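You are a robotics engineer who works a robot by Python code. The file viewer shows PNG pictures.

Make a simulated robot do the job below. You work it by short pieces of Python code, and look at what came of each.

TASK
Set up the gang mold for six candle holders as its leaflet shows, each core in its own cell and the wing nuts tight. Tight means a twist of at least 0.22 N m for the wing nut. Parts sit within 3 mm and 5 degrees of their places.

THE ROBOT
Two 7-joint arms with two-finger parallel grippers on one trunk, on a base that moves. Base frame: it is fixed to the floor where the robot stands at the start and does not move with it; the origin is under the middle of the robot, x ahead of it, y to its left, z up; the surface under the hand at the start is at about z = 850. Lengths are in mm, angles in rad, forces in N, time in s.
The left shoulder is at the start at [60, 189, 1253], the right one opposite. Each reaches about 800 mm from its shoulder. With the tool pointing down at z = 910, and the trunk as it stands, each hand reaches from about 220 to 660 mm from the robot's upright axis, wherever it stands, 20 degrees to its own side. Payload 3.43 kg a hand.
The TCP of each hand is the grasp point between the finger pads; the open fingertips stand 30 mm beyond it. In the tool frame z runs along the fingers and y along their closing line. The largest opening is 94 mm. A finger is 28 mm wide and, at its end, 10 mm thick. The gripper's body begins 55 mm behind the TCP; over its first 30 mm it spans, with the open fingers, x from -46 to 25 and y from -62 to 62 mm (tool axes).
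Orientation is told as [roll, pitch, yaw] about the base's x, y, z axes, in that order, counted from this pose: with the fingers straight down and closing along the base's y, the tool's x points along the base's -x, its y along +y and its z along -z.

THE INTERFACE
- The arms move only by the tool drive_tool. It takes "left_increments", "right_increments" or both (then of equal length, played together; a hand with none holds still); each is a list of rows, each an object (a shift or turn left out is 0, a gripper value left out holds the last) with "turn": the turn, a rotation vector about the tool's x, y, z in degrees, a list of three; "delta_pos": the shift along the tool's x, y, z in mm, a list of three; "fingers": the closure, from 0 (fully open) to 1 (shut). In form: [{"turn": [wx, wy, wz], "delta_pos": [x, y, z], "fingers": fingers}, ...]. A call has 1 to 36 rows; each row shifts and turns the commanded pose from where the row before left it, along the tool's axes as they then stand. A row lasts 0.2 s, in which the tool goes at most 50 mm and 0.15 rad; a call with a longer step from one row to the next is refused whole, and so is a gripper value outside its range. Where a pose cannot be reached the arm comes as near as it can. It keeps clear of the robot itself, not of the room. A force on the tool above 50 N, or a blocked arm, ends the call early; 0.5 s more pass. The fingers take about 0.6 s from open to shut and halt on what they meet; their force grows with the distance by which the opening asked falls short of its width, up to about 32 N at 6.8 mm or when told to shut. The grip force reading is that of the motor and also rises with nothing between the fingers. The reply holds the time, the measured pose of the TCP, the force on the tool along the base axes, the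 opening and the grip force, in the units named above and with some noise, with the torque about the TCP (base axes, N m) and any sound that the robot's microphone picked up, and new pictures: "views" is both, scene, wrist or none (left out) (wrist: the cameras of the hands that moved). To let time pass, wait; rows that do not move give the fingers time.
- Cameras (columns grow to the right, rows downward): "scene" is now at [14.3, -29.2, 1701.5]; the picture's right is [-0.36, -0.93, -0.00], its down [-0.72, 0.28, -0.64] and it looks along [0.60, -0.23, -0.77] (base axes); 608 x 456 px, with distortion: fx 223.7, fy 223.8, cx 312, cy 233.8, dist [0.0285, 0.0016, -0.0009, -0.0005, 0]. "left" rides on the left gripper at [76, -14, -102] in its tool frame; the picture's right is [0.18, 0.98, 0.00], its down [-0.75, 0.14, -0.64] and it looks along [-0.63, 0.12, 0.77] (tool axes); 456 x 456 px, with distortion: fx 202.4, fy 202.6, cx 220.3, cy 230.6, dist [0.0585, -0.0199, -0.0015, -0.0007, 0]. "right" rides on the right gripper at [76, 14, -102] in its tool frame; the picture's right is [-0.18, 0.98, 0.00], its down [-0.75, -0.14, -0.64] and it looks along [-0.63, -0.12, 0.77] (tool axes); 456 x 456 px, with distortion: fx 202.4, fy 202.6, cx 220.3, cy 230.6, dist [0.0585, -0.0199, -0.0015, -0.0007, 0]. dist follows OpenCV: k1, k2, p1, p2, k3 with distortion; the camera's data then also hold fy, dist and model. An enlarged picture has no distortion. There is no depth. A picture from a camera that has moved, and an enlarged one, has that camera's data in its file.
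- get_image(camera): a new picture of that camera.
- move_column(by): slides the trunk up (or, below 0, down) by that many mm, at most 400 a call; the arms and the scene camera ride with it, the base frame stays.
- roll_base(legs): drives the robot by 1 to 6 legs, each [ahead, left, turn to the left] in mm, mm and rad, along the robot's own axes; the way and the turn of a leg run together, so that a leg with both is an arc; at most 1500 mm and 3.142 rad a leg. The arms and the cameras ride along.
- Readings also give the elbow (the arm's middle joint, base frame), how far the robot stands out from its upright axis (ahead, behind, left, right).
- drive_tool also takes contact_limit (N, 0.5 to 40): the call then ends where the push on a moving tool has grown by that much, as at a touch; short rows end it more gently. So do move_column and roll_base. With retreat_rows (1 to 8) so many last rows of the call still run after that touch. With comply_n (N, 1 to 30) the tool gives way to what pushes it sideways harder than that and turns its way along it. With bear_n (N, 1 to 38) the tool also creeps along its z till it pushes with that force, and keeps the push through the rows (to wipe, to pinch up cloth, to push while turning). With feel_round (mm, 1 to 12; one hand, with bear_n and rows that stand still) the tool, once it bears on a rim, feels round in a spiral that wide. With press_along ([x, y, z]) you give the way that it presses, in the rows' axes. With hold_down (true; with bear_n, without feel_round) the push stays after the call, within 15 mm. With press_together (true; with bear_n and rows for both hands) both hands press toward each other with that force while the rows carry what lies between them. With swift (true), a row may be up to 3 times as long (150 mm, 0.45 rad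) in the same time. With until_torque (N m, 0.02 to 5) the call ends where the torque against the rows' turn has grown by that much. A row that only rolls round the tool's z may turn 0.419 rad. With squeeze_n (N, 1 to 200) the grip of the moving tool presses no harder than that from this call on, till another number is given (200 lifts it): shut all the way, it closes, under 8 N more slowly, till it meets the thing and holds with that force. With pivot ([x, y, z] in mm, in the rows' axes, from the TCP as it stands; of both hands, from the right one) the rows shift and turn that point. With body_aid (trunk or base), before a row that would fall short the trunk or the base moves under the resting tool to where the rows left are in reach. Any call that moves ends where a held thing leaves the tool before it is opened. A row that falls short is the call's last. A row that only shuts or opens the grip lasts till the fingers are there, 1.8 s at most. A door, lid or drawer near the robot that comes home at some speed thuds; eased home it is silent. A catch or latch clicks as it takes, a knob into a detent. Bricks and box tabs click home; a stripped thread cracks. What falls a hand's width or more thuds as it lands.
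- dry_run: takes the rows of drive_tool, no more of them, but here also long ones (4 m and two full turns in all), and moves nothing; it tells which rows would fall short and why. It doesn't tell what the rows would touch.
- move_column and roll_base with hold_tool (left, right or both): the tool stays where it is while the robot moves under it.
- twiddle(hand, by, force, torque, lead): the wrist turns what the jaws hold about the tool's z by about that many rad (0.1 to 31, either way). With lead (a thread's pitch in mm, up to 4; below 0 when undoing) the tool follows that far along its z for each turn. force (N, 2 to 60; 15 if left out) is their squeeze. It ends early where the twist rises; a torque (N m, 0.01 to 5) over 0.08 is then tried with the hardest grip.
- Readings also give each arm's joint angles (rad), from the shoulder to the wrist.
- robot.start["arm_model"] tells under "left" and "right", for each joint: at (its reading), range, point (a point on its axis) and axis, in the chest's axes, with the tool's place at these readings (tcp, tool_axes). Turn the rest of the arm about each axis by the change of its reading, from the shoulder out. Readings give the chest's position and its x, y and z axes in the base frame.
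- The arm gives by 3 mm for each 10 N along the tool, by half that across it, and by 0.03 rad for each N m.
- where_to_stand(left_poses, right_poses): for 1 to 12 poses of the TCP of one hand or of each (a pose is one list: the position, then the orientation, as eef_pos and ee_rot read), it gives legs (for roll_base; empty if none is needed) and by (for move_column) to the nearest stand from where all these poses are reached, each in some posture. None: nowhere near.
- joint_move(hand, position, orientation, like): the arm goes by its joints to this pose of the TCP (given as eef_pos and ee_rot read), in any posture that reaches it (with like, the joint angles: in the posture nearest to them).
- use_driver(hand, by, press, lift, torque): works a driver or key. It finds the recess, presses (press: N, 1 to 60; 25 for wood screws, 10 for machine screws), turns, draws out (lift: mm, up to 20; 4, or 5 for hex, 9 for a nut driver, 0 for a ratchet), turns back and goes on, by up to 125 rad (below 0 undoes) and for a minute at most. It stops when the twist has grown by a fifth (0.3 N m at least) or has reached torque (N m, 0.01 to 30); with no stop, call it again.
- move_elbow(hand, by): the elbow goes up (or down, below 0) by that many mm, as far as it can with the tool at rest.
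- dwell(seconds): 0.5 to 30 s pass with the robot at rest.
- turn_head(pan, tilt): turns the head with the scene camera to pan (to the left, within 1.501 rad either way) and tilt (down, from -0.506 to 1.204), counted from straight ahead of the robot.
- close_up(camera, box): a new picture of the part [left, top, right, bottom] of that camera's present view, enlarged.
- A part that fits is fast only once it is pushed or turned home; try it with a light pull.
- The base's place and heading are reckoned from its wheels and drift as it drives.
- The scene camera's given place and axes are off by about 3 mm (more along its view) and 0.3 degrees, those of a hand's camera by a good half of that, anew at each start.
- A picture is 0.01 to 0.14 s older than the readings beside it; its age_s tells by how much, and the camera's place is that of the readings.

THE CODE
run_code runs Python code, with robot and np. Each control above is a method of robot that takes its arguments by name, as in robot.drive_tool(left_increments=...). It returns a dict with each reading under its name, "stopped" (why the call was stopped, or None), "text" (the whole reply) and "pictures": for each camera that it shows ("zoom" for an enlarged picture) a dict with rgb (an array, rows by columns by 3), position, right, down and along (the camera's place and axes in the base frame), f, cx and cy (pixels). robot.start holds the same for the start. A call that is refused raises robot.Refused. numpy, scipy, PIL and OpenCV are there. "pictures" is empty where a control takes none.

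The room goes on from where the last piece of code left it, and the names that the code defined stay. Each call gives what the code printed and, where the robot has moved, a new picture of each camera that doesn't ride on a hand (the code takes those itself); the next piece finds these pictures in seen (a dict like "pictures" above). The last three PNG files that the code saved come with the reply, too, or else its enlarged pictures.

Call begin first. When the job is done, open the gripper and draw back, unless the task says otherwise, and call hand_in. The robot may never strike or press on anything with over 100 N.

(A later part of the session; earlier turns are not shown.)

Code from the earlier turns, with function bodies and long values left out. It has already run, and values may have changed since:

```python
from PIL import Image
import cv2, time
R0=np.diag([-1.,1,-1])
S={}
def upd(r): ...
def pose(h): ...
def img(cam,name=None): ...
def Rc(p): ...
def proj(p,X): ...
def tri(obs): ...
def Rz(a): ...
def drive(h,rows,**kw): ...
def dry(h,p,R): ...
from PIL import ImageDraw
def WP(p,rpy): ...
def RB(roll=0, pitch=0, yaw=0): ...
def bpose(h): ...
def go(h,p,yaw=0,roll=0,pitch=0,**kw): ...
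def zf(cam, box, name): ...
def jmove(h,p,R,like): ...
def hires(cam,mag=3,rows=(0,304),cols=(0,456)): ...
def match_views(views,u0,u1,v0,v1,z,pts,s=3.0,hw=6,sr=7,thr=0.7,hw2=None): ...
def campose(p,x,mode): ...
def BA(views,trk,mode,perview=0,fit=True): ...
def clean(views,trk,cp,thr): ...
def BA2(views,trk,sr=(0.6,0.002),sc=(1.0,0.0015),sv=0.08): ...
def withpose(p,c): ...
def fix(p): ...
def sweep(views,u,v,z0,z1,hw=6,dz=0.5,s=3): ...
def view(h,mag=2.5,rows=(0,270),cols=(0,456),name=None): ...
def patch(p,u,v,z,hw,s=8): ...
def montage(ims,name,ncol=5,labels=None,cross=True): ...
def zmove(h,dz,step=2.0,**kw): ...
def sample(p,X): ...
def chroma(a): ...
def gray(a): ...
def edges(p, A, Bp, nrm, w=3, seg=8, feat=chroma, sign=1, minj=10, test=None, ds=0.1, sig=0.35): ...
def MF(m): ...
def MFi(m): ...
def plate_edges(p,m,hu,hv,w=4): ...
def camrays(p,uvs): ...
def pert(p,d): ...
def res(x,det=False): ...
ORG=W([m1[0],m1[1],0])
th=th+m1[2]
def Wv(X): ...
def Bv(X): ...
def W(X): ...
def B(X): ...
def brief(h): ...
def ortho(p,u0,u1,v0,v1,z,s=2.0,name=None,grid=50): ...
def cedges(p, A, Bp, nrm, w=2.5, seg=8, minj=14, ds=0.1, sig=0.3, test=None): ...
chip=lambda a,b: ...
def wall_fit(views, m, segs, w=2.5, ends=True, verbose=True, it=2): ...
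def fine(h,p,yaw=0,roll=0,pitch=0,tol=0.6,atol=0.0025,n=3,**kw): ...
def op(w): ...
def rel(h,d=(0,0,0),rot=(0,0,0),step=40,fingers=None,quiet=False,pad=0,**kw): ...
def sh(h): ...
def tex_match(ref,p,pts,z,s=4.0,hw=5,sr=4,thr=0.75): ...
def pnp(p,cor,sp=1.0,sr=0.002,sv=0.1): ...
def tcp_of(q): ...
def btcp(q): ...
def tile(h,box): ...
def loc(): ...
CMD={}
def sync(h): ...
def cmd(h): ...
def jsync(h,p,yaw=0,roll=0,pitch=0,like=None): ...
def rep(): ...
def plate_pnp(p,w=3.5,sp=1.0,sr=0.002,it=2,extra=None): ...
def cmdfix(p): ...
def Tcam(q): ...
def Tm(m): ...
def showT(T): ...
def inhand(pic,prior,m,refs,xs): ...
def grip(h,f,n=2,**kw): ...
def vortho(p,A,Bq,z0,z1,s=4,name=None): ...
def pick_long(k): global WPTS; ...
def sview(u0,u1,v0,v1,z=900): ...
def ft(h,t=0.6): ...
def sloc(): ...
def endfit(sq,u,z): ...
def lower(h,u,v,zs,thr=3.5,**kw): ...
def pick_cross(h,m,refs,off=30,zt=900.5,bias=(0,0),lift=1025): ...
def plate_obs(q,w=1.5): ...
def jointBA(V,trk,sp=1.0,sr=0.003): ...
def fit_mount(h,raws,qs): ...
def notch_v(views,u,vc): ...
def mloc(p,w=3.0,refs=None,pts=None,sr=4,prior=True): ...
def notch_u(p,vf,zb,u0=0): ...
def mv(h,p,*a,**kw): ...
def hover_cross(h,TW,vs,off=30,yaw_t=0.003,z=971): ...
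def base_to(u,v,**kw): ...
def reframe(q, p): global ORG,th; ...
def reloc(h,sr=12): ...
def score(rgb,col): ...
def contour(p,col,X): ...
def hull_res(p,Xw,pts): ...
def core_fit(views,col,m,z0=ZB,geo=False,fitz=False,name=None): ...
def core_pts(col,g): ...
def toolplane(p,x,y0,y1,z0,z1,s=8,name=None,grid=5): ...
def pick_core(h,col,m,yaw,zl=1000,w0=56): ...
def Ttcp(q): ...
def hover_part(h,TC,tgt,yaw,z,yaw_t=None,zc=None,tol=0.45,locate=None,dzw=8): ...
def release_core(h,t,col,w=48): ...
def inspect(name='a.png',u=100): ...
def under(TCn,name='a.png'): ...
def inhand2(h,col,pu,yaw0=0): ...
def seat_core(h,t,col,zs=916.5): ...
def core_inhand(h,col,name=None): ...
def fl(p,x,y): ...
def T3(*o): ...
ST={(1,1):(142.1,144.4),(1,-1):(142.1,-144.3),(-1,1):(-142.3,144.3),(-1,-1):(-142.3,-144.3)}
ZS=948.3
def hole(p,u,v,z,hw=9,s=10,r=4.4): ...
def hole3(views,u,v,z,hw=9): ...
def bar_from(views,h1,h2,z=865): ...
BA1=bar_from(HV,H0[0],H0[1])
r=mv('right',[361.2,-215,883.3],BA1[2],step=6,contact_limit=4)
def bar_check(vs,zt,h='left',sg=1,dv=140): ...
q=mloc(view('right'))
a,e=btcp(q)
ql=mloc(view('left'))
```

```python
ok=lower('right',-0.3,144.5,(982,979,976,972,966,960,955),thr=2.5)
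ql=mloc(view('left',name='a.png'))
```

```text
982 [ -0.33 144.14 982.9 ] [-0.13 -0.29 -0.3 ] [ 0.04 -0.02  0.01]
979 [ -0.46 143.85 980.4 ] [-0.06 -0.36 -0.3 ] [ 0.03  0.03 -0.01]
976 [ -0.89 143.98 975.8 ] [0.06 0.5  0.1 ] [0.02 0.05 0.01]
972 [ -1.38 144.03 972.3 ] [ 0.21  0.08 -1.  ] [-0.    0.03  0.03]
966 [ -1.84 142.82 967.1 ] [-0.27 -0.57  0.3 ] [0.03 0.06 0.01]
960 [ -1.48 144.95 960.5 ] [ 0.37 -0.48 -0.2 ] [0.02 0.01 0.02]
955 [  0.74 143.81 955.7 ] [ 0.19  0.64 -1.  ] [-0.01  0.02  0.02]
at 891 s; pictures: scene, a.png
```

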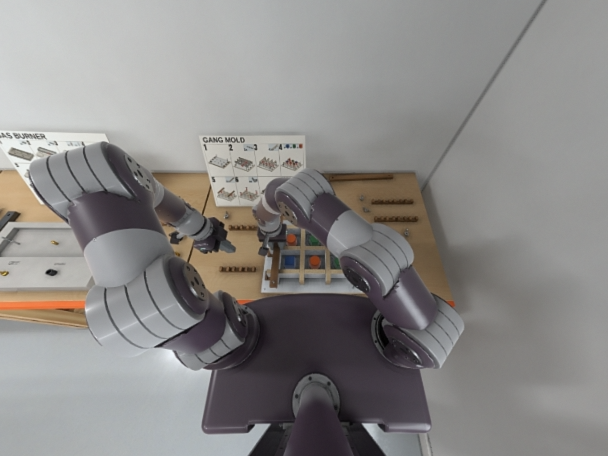

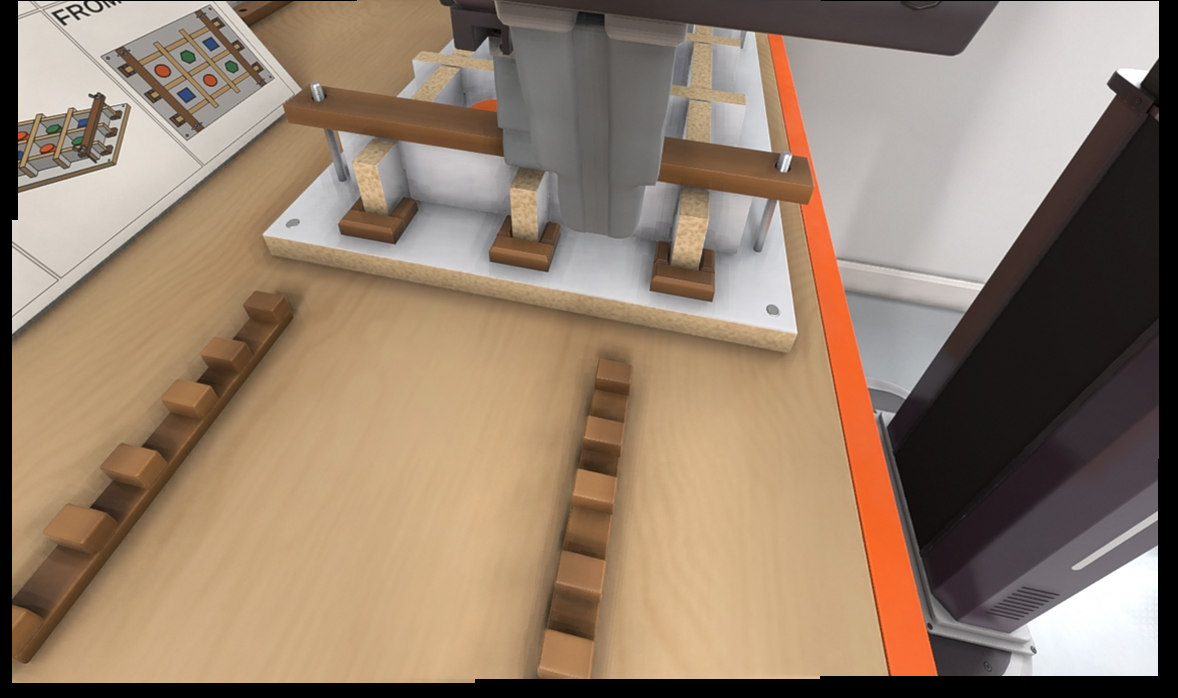

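```python
mv('right',[-0.3,144.5,950.5],step=1.2,pad=2)
grip('right',op(44))
mv('right',[-0.3,144.5,1030],step=20,quiet=True)
mv('right',[-20,-120,1045],0,quiet=True,fingers=0)
ql=mloc(view('left',name='a.png'));vortho(ql,(170,157.4),(-170,157.4),860,965,3.5,'b.png')
mv('left',[-20,300,1080],0,quiet=True,fingers=0)
base_to(-168,-40)
jsync('right',[170,-130,1060]);p=reloc('right')
jsync('left',[200,260,1080])
mv('right',[370,-230,1000],0,pad=1);HV=[cmdfix(view('right'))]
mv('right',[380,-290,980],0,pad=1,quiet=True);HV.append(cmdfix(view('right')))
BA2_=bar_from(HV,(415.3,-88.3),(427.8,-371.7))
mv('right',[380,-230,930],BA2_[2],pad=1,fingers=op(76));p=cmdfix(view('right'));print(S['stands out'],B([*S['robot x, y, heading'][:2],0]))
toolplane(p,25,-75,75,-75,40,7,'c.png',grid=10);
```

```text
right uvz [  0.36 142.39 951.7 ] rpy [0.005, -0.002, -0.0055] F [ 0.15 -0.28  0.2 ] T [ 0.01 -0.01  0.01] w 25.3 g 31.9 stop None
right uvz [  0.36 142.39 951.8 ] rpy [0.003, -0.002, -0.0055] F [ 1.08 -0.61  0.8 ] T [0.02 0.01 0.05] w 44.1 g 0.1 stop None
base [-168.32  -43.41    0.  ] 0.0125 None
right uvz [ 170.25 -131.17 1060.2 ] rpy [-0.005, -0.003, 0.0045] F [-0.77 -0.23 -0.3 ] T [0.01 0.   0.01] w 94.0 g 0.1 stop None
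[-0.344, 0.25, 0.524, 2.053, -0.019, 0.314, 0.37]
(44, 46, 0.021)
reframed by [ 2.37 -2.78  0.  ] -1.3 dz 0.22
left uvz [ 199.03  260.38 1080.8 ] rpy [0.0, 0.004, 0.0048] F [0.27 0.29 0.1 ] T [-0.01  0.04 -0.04] w 93.6 g 0.1 stop None
[0.326, 0.18, 0.646, 1.81, -0.003, 0.506, -0.332]
right uvz [ 371.13 -229.59  998.6 ] rpy [-0.002, 0.004, -0.0022] F [ 0.64 -0.05 -0.6 ] T [-0.03 -0.03 -0.04] w 94.0 g 0.1 stop None
bar [ 420.93 -229.95] -1.5277 284.1641647006181
right uvz [ 379.93 -227.97  929.9 ] rpy [0.002, -0.003, -1.5292] F [-0.06 -0.5  -0.6 ] T [ 0.02 -0.02  0.  ] w 76.0 g 0.1 stop None
[601.0, 260.0, 357.0, 262.0] [-170.71  -40.78    0.  ]
at 913 s; pictures: scene, a.png, b.png, c.png
```

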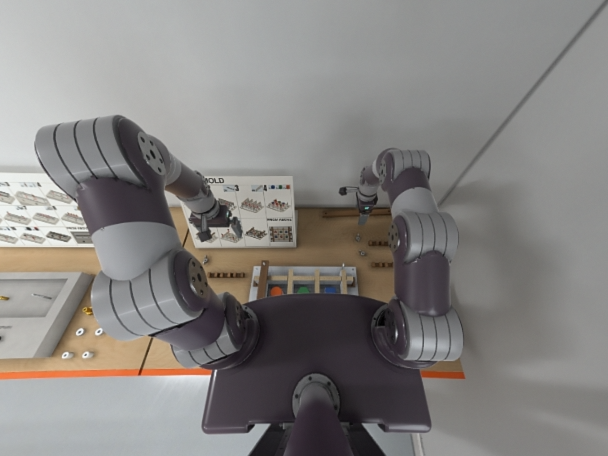

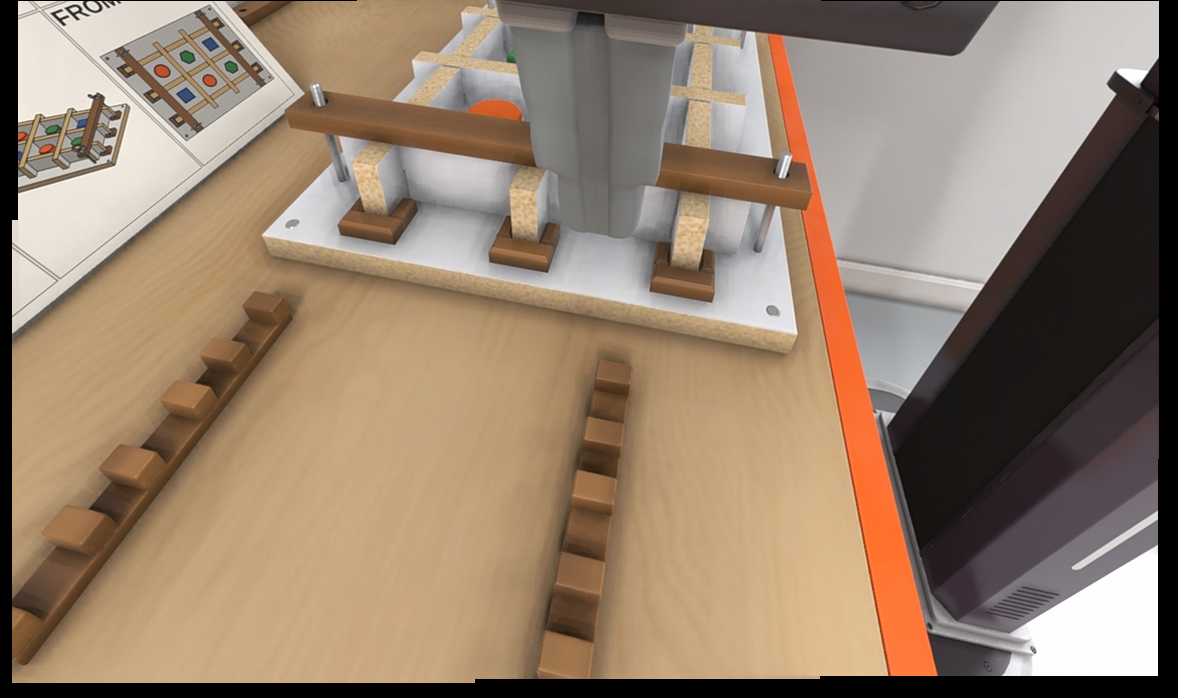

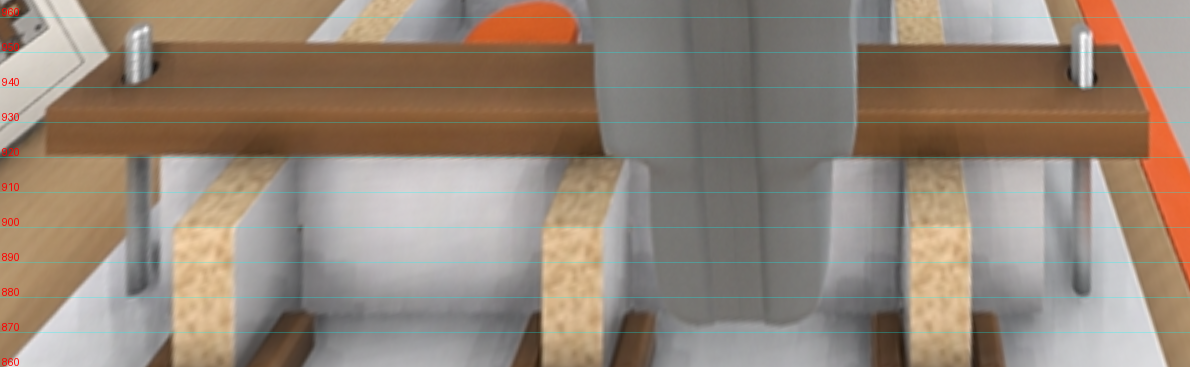

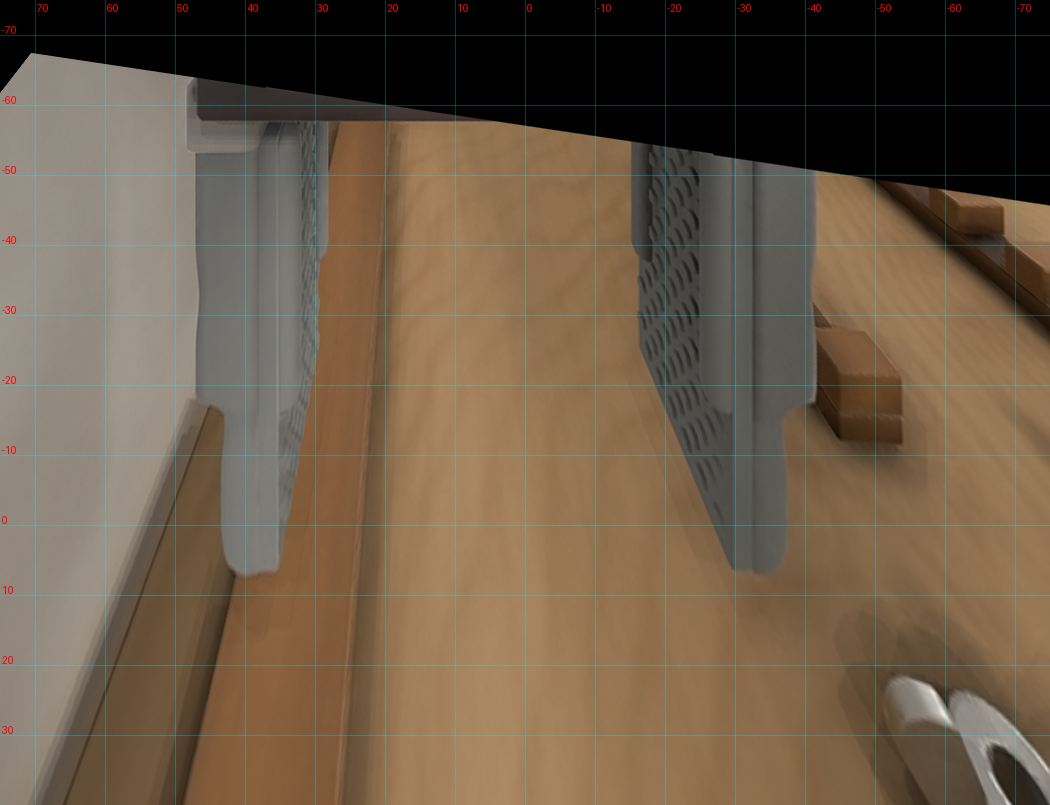

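```python
yb=BA2_[2];cen=BA2_[:2]-19*np.array([np.cos(yb+np.pi/2),np.sin(yb+np.pi/2)]);print(cen)
mv('right',[cen[0]-10,cen[1],905],yb,fingers=op(71),quiet=True,pad=2)
r=mv('right',[*cen,905],yb,step=3,contact_limit=3,pad=1)
p=cmdfix(view('right',name='a.png'));ortho(p,380,470,-260,-160,865,6,'b.png',grid=10);print(btcp(p),S['stands out'])
```

```text
[ 401.94 -230.77]
right uvz [ 401.54 -231.42  905.2 ] rpy [0.003, -0.003, -1.5262] F [0.2  0.36 0.1 ] T [-0.01  0.01  0.02] w 71.1 g 0.0 stop None
(array([ 402.14, -231.22,  905.12]), array([ 0.  , -0.  , -1.53])) [620.0, 260.0, 357.0, 262.0]
at 915 s; pictures: scene, a.png, b.png
```

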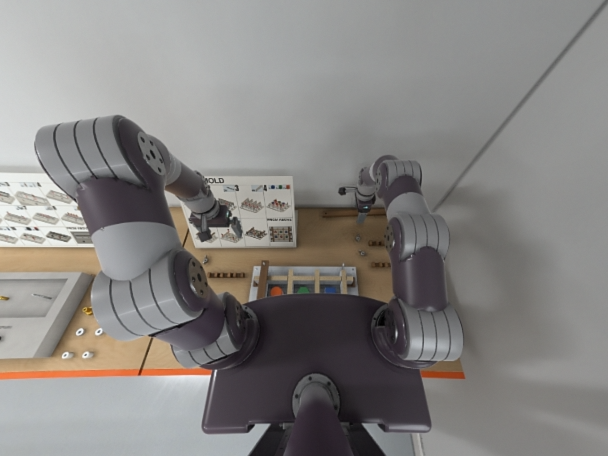

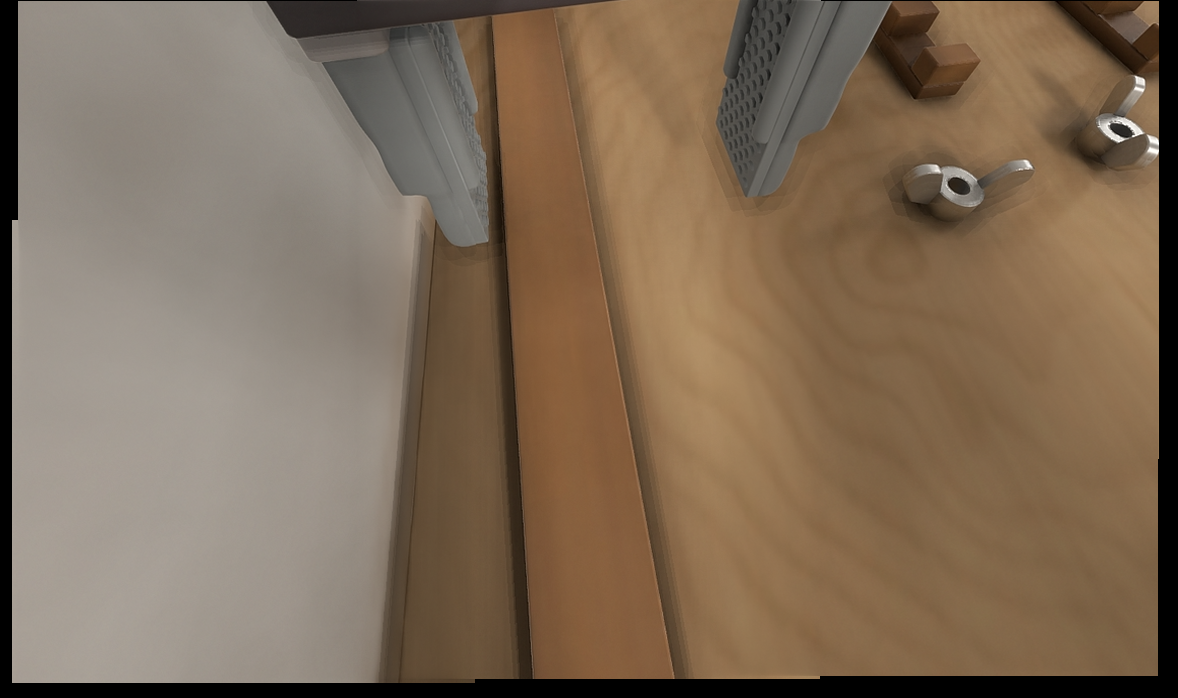

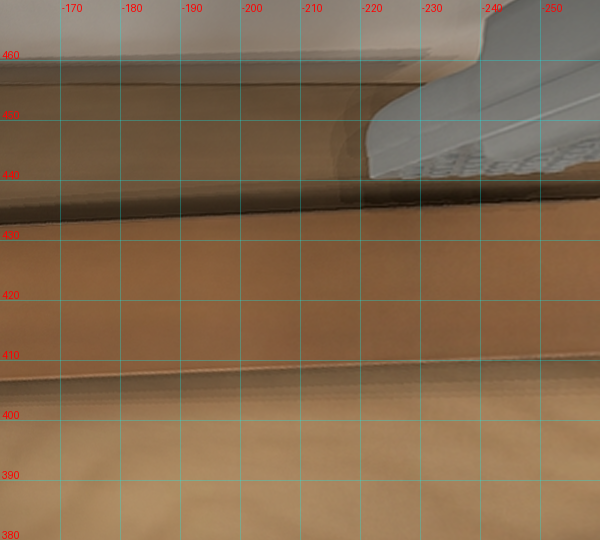

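```python
cen=cen+[0.8,0]
r=mv('right',[*cen,883.3],yb,step=3,contact_limit=3.5)
if not r['stopped']:
    drive('right',[{'fingers':op(w)} for w in np.linspace(67,28,10)]+[{}]);brief('right')
    grip('right',1.0,3)
    mv('right',[cen[0]-6,cen[1],900],step=6,quiet=True)
    mv('right',[340,-225,1010],step=25,pad=1)
    gq=view('right',name='c.png')
    mv('right',[200,-170,1030],-np.pi/2,quiet=True)
    base_to(-385,0)
    jsync('right',[-10,-130,1040],-np.pi/2);p=reloc('right')
    jsync('left',[0,300,1070])
    mv('right',[0,-144,1010],-0.02,quiet=True)
    mv('right',[0,-144.3,1000],-0.02,quiet=True)
    mv('right',[0,-144.3,992],0,pad=1,step=4);print(S['right_joint angles'])
    q=mloc(view('right'));a0,e0=btcp(q);print(q['fit'],a0,e0*1000)
    o,V=bar_check(-144.3,974.5)
```

```text
right uvz [ 403.67 -229.59  883.7 ] rpy [0.003, -0.003, -1.5262] F [0.27 0.29 0.4 ] T [-0.03 -0.01  0.  ] w 71.1 g 0.1 stop None
right uvz [ 403.4  -229.88  884.2 ] rpy [0.001, -0.0, -1.5262] F [-0.77 -0.24 -0.4 ] T [ 0.01 -0.04 -0.04] w 28.0 g 0.1 stop None
right uvz [ 403.46 -229.66  884.2 ] rpy [-0.001, -0.002, -1.5262] F [-0.63 -0.37  1.7 ] T [0.44 0.06 0.05] w 25.4 g 31.4 stop None
right uvz [ 340.37 -225.22 1012.2 ] rpy [-0.001, 0.0, -1.5262] F [ 0.36 -0.34 -0.7 ] T [-0.01  0.02  0.03] w 25.4 g 31.6 stop None
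base [-382.44   -1.24    0.  ] 0.0158 None
right uvz [ -10.27 -131.19 1039.6 ] rpy [-0.002, 0.004, -1.5682] F [-0.12 -0.85 -1.3 ] T [-0.02 -0.01  0.01] w 25.4 g 32.4 stop None
[-0.168, 0.304, 0.564, 1.927, 0.012, 0.349, 1.738]
(44, 47, 0.05)
reframed by [-2.49  0.19  0.  ] 0.6 dz -0.62
left uvz [   1.01  299.22 1069.  ] rpy [0.001, 0.002, -0.0058] F [-0.29  0.27  0.4 ] T [-0.06  0.01 -0.03] w 93.6 g 0.1 stop None
[0.314, 0.216, 0.637, 1.766, -0.003, 0.522, -0.328]
right uvz [  -0.1  -144.86  991.7 ] rpy [0.0, 0.001, -0.0018] F [-0.34 -0.36 -0.7 ] T [ 0.02 -0.01 -0.04] w 25.4 g 32.0 stop None
[-0.122, 0.435, 0.625, 1.841, -0.002, 0.243, 0.138]
(57, 32, 0.043) [  -0.27 -145.34  992.64] [-4.24  3.08 -2.2 ]
[(75, 40, 0.04), (93, 39, 0.087)] [-0.483, 0.002, 0.986, 1.726, 0.761, 0.389, -1.806]
[(array([ 142.85, -146.09,  972.68]), [0.05, 0.05]), (array([-142.34, -146.57,  972.86]), [0.03, 0.03])]
at 942 s; pictures: scene, c.png, a.png, b.png
```

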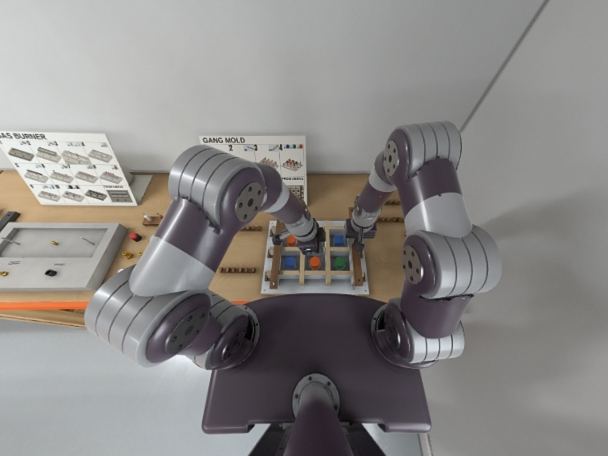

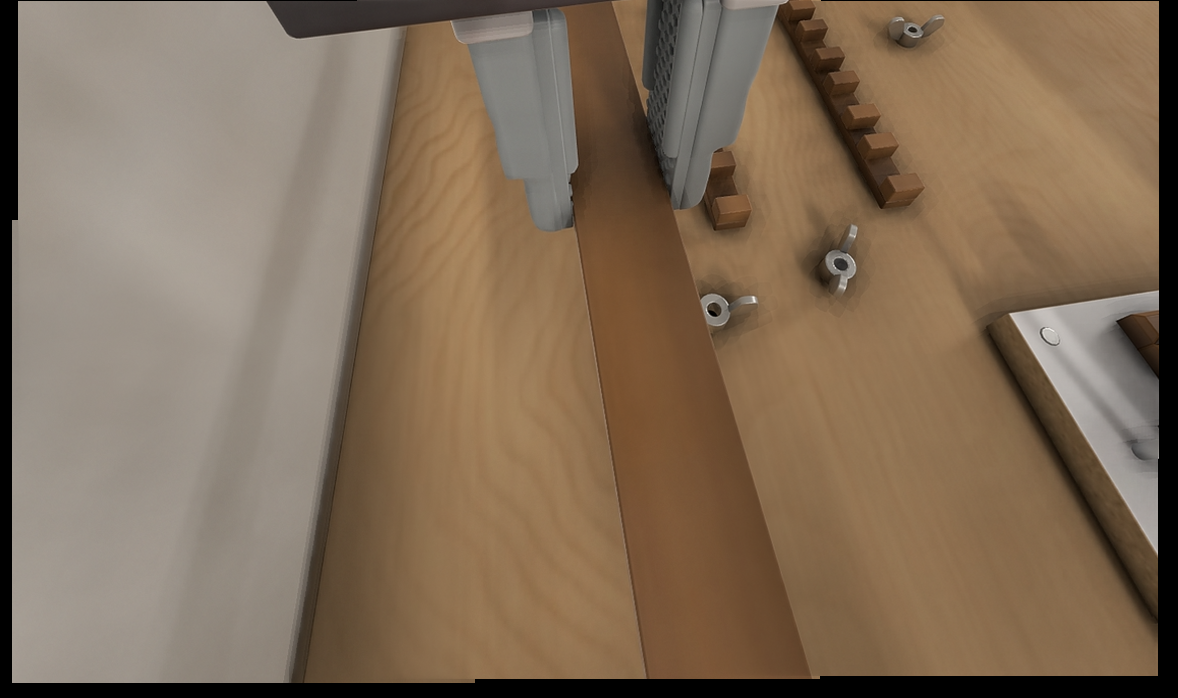

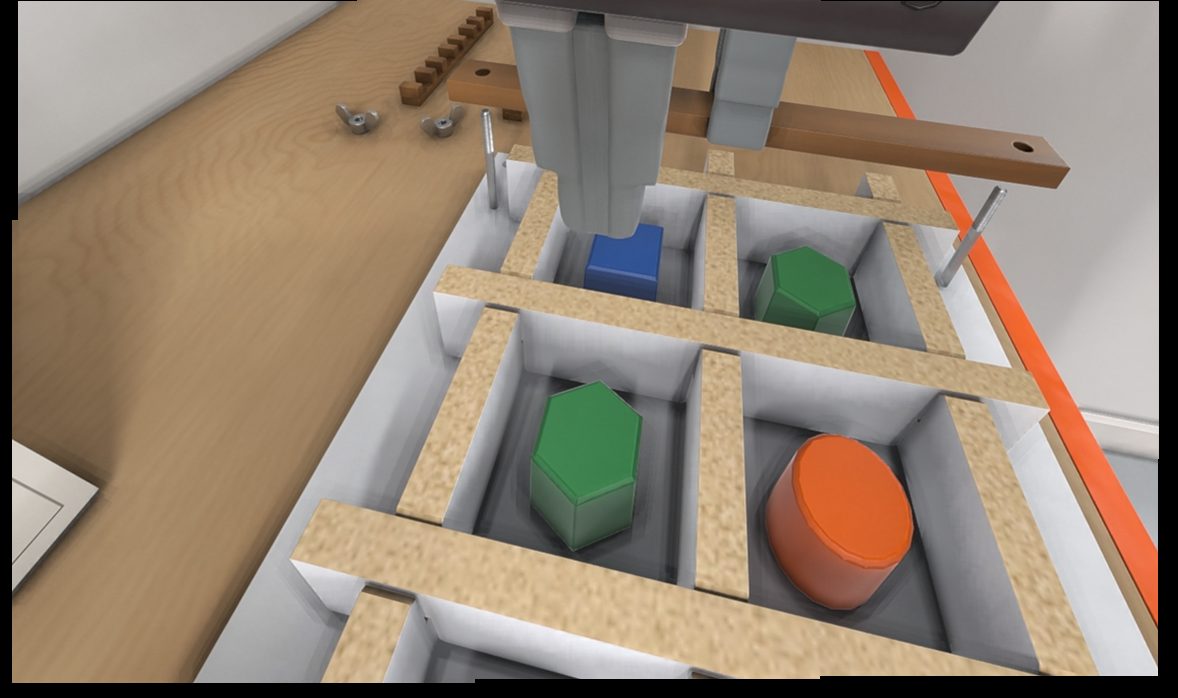

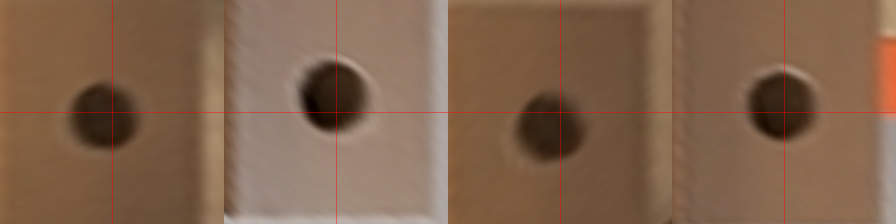

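```python
mv('right',[-0.3,-143.0,986],step=3,pad=1)
q=mloc(view('right'));a,e=btcp(q);print(q['fit'],a,e*1000)
tv=-143.0+(-144.0-a[1])*0.7;tu=-0.3+(-0.5-a[0])*0.7
ok=lower('right',tu,tv,(982,979,976,972,966,960,955),thr=2.5)
ql=mloc(view('left',name='a.png'))
```

```text
right uvz [   0.39 -142.59  986.1 ] rpy [0.0, 0.001, -0.0018] F [ 0.07  0.07 -0.6 ] T [-0.04  0.01  0.01] w 25.4 g 31.8 stop None
(59, 18, 0.042) [  -0.32 -144.07  987.5 ] [-3.43  3.54 -2.34]
982 [   0.   -143.73  983.1 ] [-1.05 -0.53  0.1 ] [ 0.02  0.01 -0.02]
979 [  -0.29 -143.31  980.6 ] [-0.87  0.82  1.  ] [ 0.04 -0.03 -0.01]
976 [  -1.44 -142.78  977.3 ] [-1.13 -0.18 -0.6 ] [-0.02 -0.01  0.03]
972 [  -1.84 -143.64  972.5 ] [-0.57  0.27  0.2 ] [-0.01 -0.06  0.02]
966 [  -1.32 -144.4   966.6 ] [-0.63 -0.09 -0.4 ] [0. 0. 0.]
960 [  -0.5  -143.39  960.5 ] [-0.36  0.2  -0.5 ] [0.04 0.01 0.02]
955 [  -0.6  -142.47  956.2 ] [-1.34 -0.11  0.7 ] [ 0.   -0.03 -0.01]
at 955 s; pictures: scene, a.png
```

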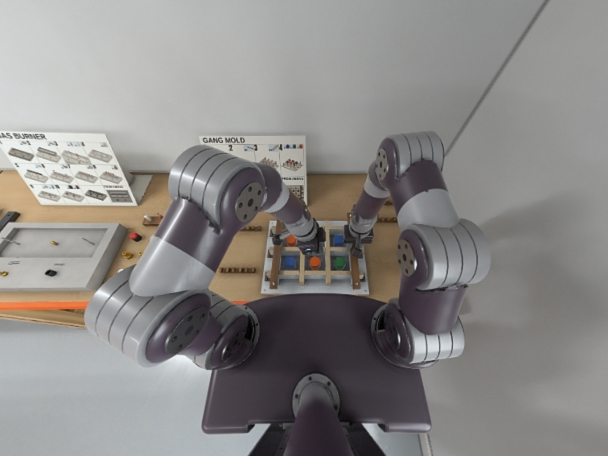

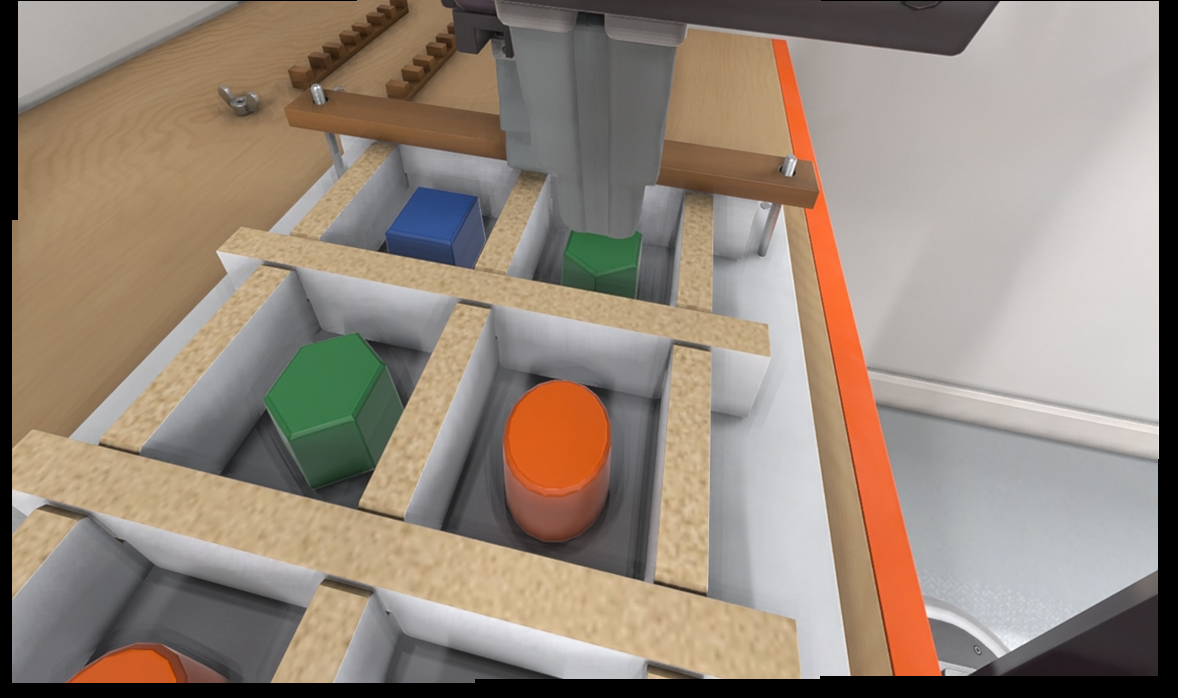

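```python
mv('right',[tu,tv,951.5],step=1.2,pad=2)
grip('right',op(44))
mv('right',[tu,tv,1030],step=20,quiet=True)
mv('right',[60,-330,1010],0,quiet=True,fingers=0)
ql=mloc(view('left'));vortho(ql,(170,-131.3),(-170,-131.3),880,965,3.5,'b.png')
mv('left',[-20,280,1070],0,quiet=True,fingers=0)
print(dry('right',W([100,-400,885]),RB()))
def ztile(h,X,half=38,loc=cmdfix):
    upd(robot.dwell(seconds=0.5));pl=img(h);pl['cam']=h;pl['P'],pl['R']=pose(h);c=proj(fix(pl),W(X))[0]
    l=int(np.clip(c[0]-half,0,456-2*half));t_=int(np.clip(c[1]-half,0,456-2*half));return loc(tile(h,[l,t_,l+2*half,t_+2*half]))
NV=[]
for yaw in(0,np.pi/2,-np.pi/2):
    mv('right',[98,-398,935],yaw,pad=1,quiet=True);NV.append(ztile('right',[98,-398,861],45))
Image.fromarray(np.hstack([p['rgb'][::-1,::-1] for p in NV])).save('a.png')
montage([patch(p,98,-398,861,25,8) for p in NV],'c.png',3)
```

```text
right uvz [  -1.08 -143.12  953.4 ] rpy [0.0, 0.0, -0.0018] F [ 1.12  0.46 -0.1 ] T [ 0.01 -0.01  0.  ] w 25.4 g 31.7 stop None
right uvz [  -1.09 -144.89  952.  ] rpy [0.0, 0.0, -0.0018] F [ 0.55  0.58 -0.6 ] T [-0.    0.01 -0.02] w 44.4 g 0.0 stop None
every row is in reach
at 976 s; pictures: scene, b.png, a.png, c.png
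```

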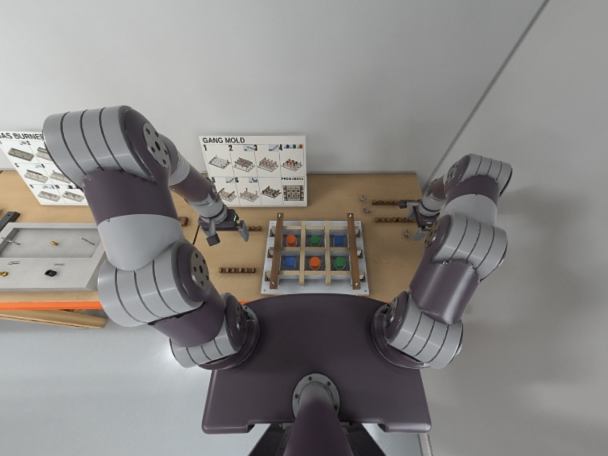

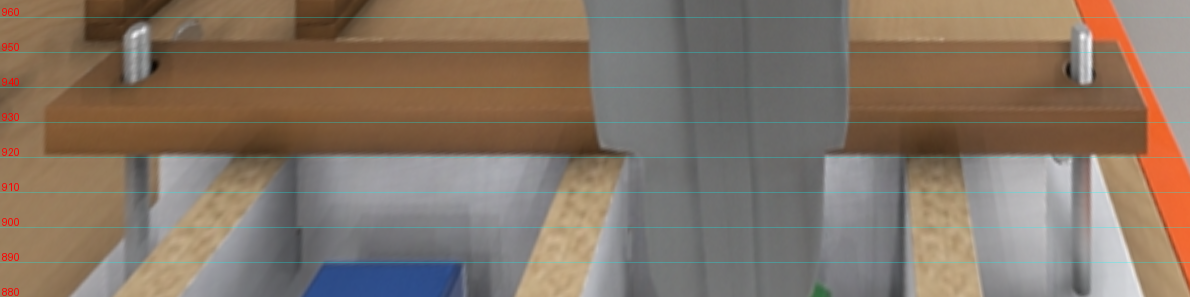

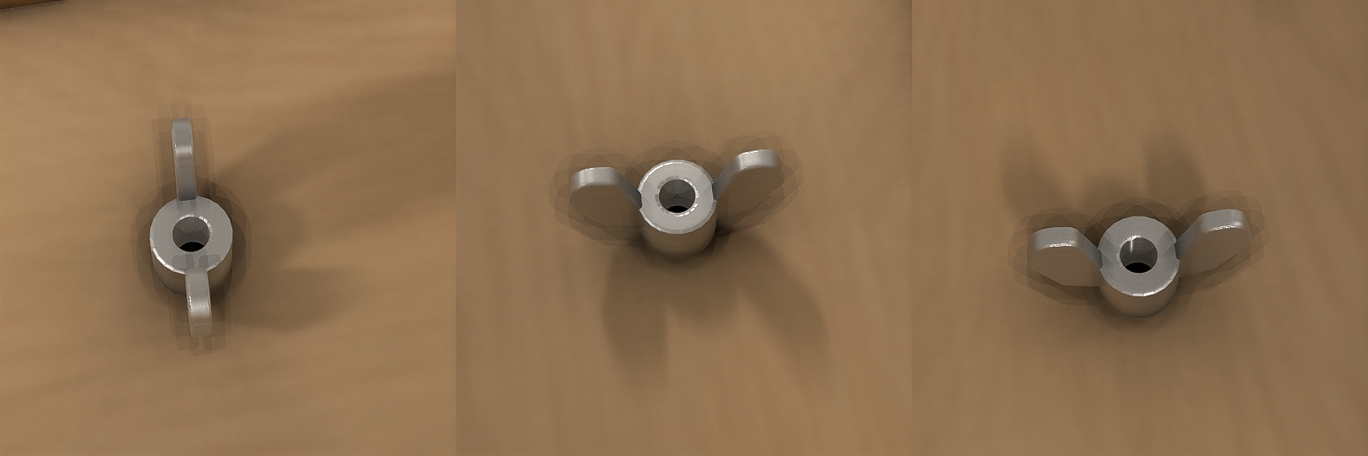

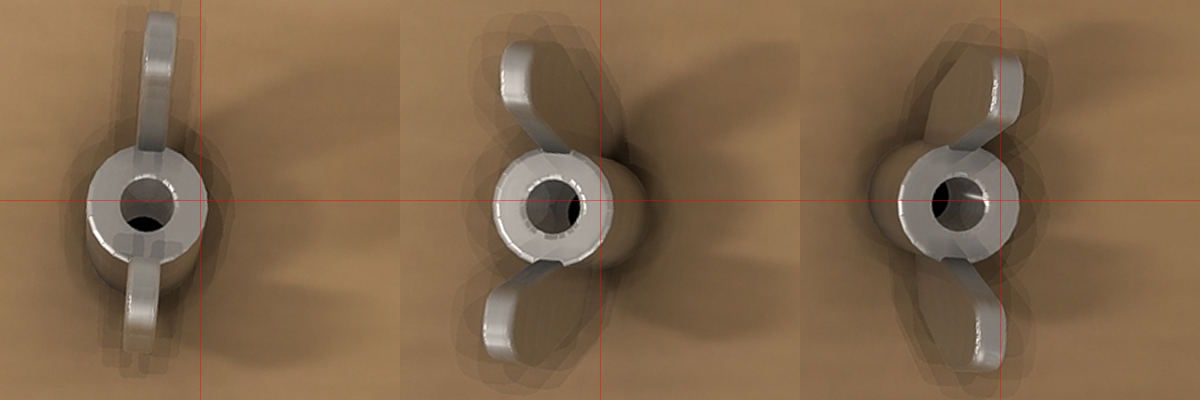

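```python
def ring_in(o,s,rs=(3.5,7.45),lim=None):
    o=cv2.GaussianBlur(o.astype('f4'),(0,0),s*0.15);f=[gray(o),(o[...,0]-o[...,2])*1.5]
    gx=[cv2.Sobel(a,cv2.CV_32F,1,0) for a in f];gy=[cv2.Sobel(a,cv2.CV_32F,0,1) for a in f];acc=np.zeros(o.shape[:2],'f4');H,Wd=acc.shape
    for a in np.linspace(0,2*np.pi,48,endpoint=False):
        g=np.sqrt(sum((x*np.cos(a)+y*np.sin(a))**2 for x,y in zip(gx,gy)));g=np.minimum(g,np.percentile(g,97))
        for r in rs: acc+=cv2.warpAffine(g,np.array([[1,0,-r*s*np.cos(a)],[0,1,-r*s*np.sin(a)]]),(Wd,H))
    if lim: m=np.zeros_like(acc);k=int(lim*s);m[H//2-k:H//2+k,Wd//2-k:Wd//2+k]=1;acc*=m
    _,mv_,_,(x,y)=cv2.minMaxLoc(acc);return x,y
def ring(p,u,v,z,hw=20,s=10,lim=None):
    x,y=ring_in(patch(p,u,v,z,hw,s),s,lim=lim);return np.array([u+hw-y/s,v+hw-x/s,z])
ZH=861.8
o=[(p,*proj(p,W(ring(p,98,-392,ZH)))[0]) for p in NV];print(T3(*o),[ring(p,98,-392,ZH) for p in NV])
def wing_yaw(p,c,y0):
    # symmetric grey band at the wing tops' height
    best=[]
    for y in np.arange(y0-0.3,y0+0.3,0.01):
        d=np.array([np.cos(y),np.sin(y),0]);n=np.array([-d[1],d[0],0]);sc=0
        for sg in(1,-1):
            X=np.array([c[0],c[1],c[2]+11.5])+np.linspace(14,16.5,6)[:,None,None]*d*sg+np.linspace(-1.6,1.6,9)[None,:,None]*n
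            sc+=chroma(sample(p,X@Rz(th).T+ORG)).mean()
        best.append((sc,y))
    return min(best)[1]
c=np.mean([ring(p,98,-392,ZH) for p in NV],0);print(c,[wing_yaw(p,c,-0.06) for p in NV])
def nut_inhand(h,name='a.png'):
    upd(robot.dwell(seconds=0.5));P,R=CMD[h];p=ztile(h,B(P+R@[0,0,21]),38);P,R=tcp_of(p);s=10;a=(np.arange(440)-220)/s;zt=NZ[0]
    G=np.zeros((440,440,3));G[...,0]=a[:,None];G[...,1]=-a[None,:];G[...,2]=zt
    o=sample(p,G@R.T+P).astype('u1');x,y=ring_in(o,s,lim=4);im=Image.fromarray(o);d=ImageDraw.Draw(im)
    for r in(3.5,7.45): d.ellipse([x-r*s,y-r*s,x+r*s,y+r*s],outline=(255,255,0))
    Image.fromarray(np.hstack([np.array(im),cv2.resize(p['rgb'][::-1,::-1],(440,440))])).save(name)
    off=np.array([(y-220)/s,-(x-220)/s,zt]);print('hub top in tool',off);return off
NZ=[20.7]
def pick_nut(h,c,yaw,zl=1010):
    mv(h,[c[0],c[1],925],yaw,quiet=True,fingers=op(28),pad=2)
    p=ztile(h,[c[0],c[1],ZH],45);c2=ring(p,c[0],c[1],ZH,lim=8);yw=wing_yaw(p,c2,yaw);print('nut',c2,round(yw,3))
    if np.linalg.norm(c2[:2]-np.array(c[:2]))>5: print('not where expected');Image.fromarray(patch(p,c[0],c[1],ZH,25,8)).save('a.png');return None
    r=mv(h,[c2[0],c2[1],882.8],yw,step=6,contact_limit=4)
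    if r['stopped']: return None
    p=ztile(h,[c[0],c[1],ZH],45);P,R=tcp_of(p);NZ[0]=float(P[2]-ZH)
    grip(h,op(18));grip(h,1.0,3)
    mv(h,[c2[0],c2[1],zl],step=25,pad=1)
    return nut_inhand(h)
OFF=pick_nut('right',c,-0.06)
```

```text
(array([  97.34, -392.02,  861.4 ]), [0.7, 0.32, 0.56]) [array([  97.1, -391.3,  861.8]), array([  97.1, -392.5,  861.8]), array([  97.6, -392.4,  861.8])]
[  97.27 -392.07  861.8 ] [np.float64(-0.07999999999999974), np.float64(-0.06999999999999973), np.float64(-0.06999999999999973)]
nut [  97.27 -391.77  861.8 ] -0.07
right uvz [  98.39 -392.21  882.7 ] rpy [-0.003, 0.003, -0.0688] F [ 0.   -0.14  0.8 ] T [ 0.    0.   -0.02] w 27.9 g 0.1 stop None
right uvz [  98.24 -392.08  882.5 ] rpy [-0.003, 0.003, -0.0688] F [-0.21 -0.08 -0.7 ] T [-0.01  0.01  0.02] w 17.9 g 0.1 stop None
right uvz [  97.94 -391.52  880.3 ] rpy [-0.002, -0.004, -0.0678] F [-0.9  -0.52 -0.5 ] T [-0.01  0.01  0.03] w 14.0 g 31.9 stop None
right uvz [  97.98 -392.79 1009.9 ] rpy [0.0, -0.004, -0.0678] F [ 0.08 -0.35 -0.5 ] T [-0.03  0.01 -0.01] w 14.0 g 31.5 stop None
hub top in tool [ 0.    0.2  20.69]
at 987 s; pictures: scene, a.png
```

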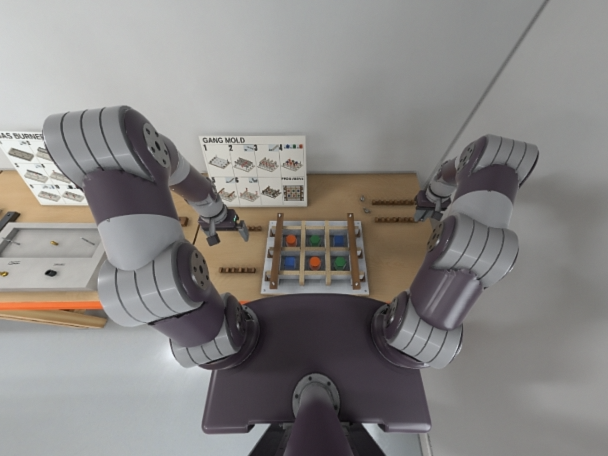

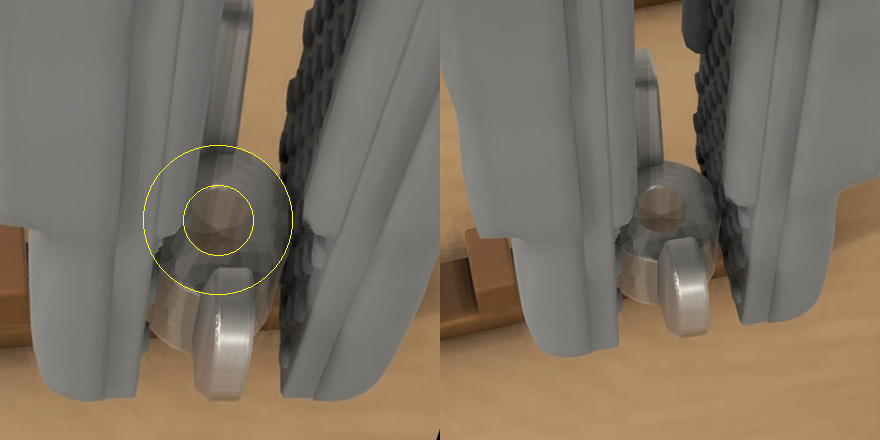

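```python
def turn_to(h,p,yaw0,yaw1,**kw):
    # yaw change in steps below pi
    n=int(np.ceil(abs(yaw1-yaw0)/1.6));c,_=cmd(h)
    for i in range(1,n+1): r=mv(h,c+(np.array(p)-c)*i/n,yaw0+(yaw1-yaw0)*i/n,quiet=True,**kw)
    return r
def TN(off):
    T=np.eye(4);T[:3,:3]=R0;T[:3,3]=[off[0],off[1],off[2]+11];return T
turn_to('right',[142,-200,1020],-0.07,2.6);print(S['right_joint angles'])
t,Tw,q=hover_part('right',TN(OFF),ST[1,-1],2.6,992,tol=0.35);print(S['right_joint angles'])
Image.fromarray(q['rgb'][::-1,::-1]).save('a.png')
montage([patch(q,*ST[1,-1],ZS,12,12)],'b.png')
```

```text
[0.04, 0.723, 0.414, 1.33, 0.0, 0.675, -2.621]
({(0, 1): 36, (0, -1): 0, (1, 1): 0, (1, -1): 31}, 0.015) [ 143.87 -144.87  960.03] [  -1.98   -1.96 2596.72]
({(0, 1): 36, (0, -1): 0, (1, 1): 0, (1, -1): 31}, 0.017) [ 142.15 -144.23  959.57] [  -2.72    2.33 2599.64]
[-0.084, 0.782, 0.433, 1.299, 0.002, 0.623, -2.505]
at 998 s; pictures: scene, a.png, b.png
```

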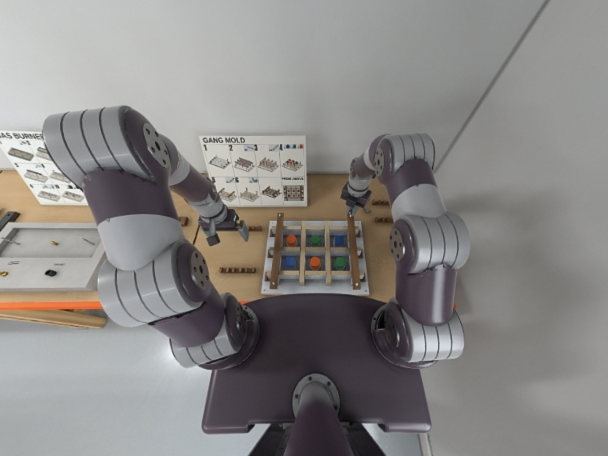

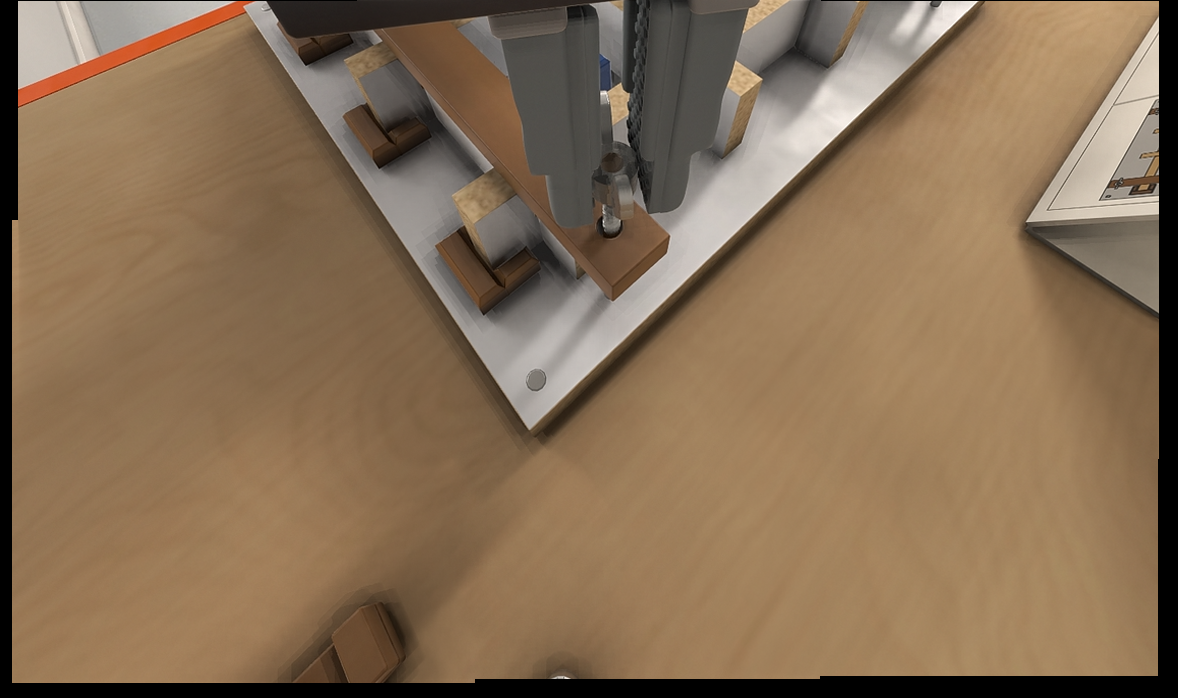

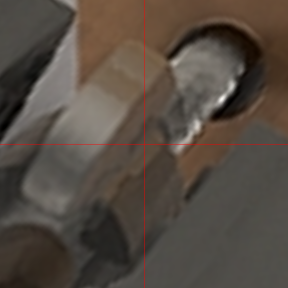

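```python
mv('left',[130,150,1050],-np.pi/2,quiet=True)
mv('left',[135,10,1010],-np.pi/2,roll=-0.55,pad=1);print(S['left_joint angles'])
QL=mloc(view('left'));print(QL['fit'])
def side(h,QL,st,name='a.png',z0=925,z1=985):
    p=ztile(h,[*st,955],38);p=withpose(p,(QL['position'],Rc(QL)));d=np.array(st)-B(p['position'])[:2];d/=np.linalg.norm(d);n=np.array([-d[1],d[0]])
    return vortho(p,np.array(st)+30*n,np.array(st)-30*n,z0,z1,9,name)
mv('right',[*t,984],step=3,pad=1)
side('left',QL,ST[1,-1],'a.png')
F0,T0=ft('right',1)
for z in(981,980,979,978,977,976):
    mv('right',[*t,z],quiet=True,pad=1);F,T=ft('right',0.6);print(z,bpose('right')[0],F-F0,T-T0)
    if F[2]-F0[2]>2.5: break
side('left',QL,ST[1,-1],'b.png');
```

```text
left uvz [ 134.58    9.76 1009.3 ] rpy [-0.004, -0.548, -1.5688] F [-0.58  0.55  0.5 ] T [ 0.   -0.01  0.02] w 93.9 g 0.1 stop None
[-0.171, 0.819, 0.429, 1.272, 0.876, 0.737, -2.115]
(43, 26, 0.036)
right uvz [ 141.31 -144.82  984.5 ] rpy [-0.004, 0.0, 2.6002] F [-0.08  0.21 -0.1 ] T [-0.05 -0.02 -0.04] w 14.0 g 32.3 stop None
981 [ 141.14 -143.98  980.1 ] [-0.09 -1.56  0.4 ] [-0.03 -0.02  0.02]
980 [ 140.93 -143.91  979.  ] [-0.02  0.71  0.4 ] [-0.01 -0.01  0.  ]
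979 [ 140.99 -143.7   978.4 ] [0.13 0.43 1.5 ] [-0.01 -0.01  0.04]
978 [ 141.34 -143.62  978.5 ] [-0.11  1.48  3.7 ] [ 0.04 -0.01  0.02]
at 1011 s; pictures: scene, a.png, b.png
```

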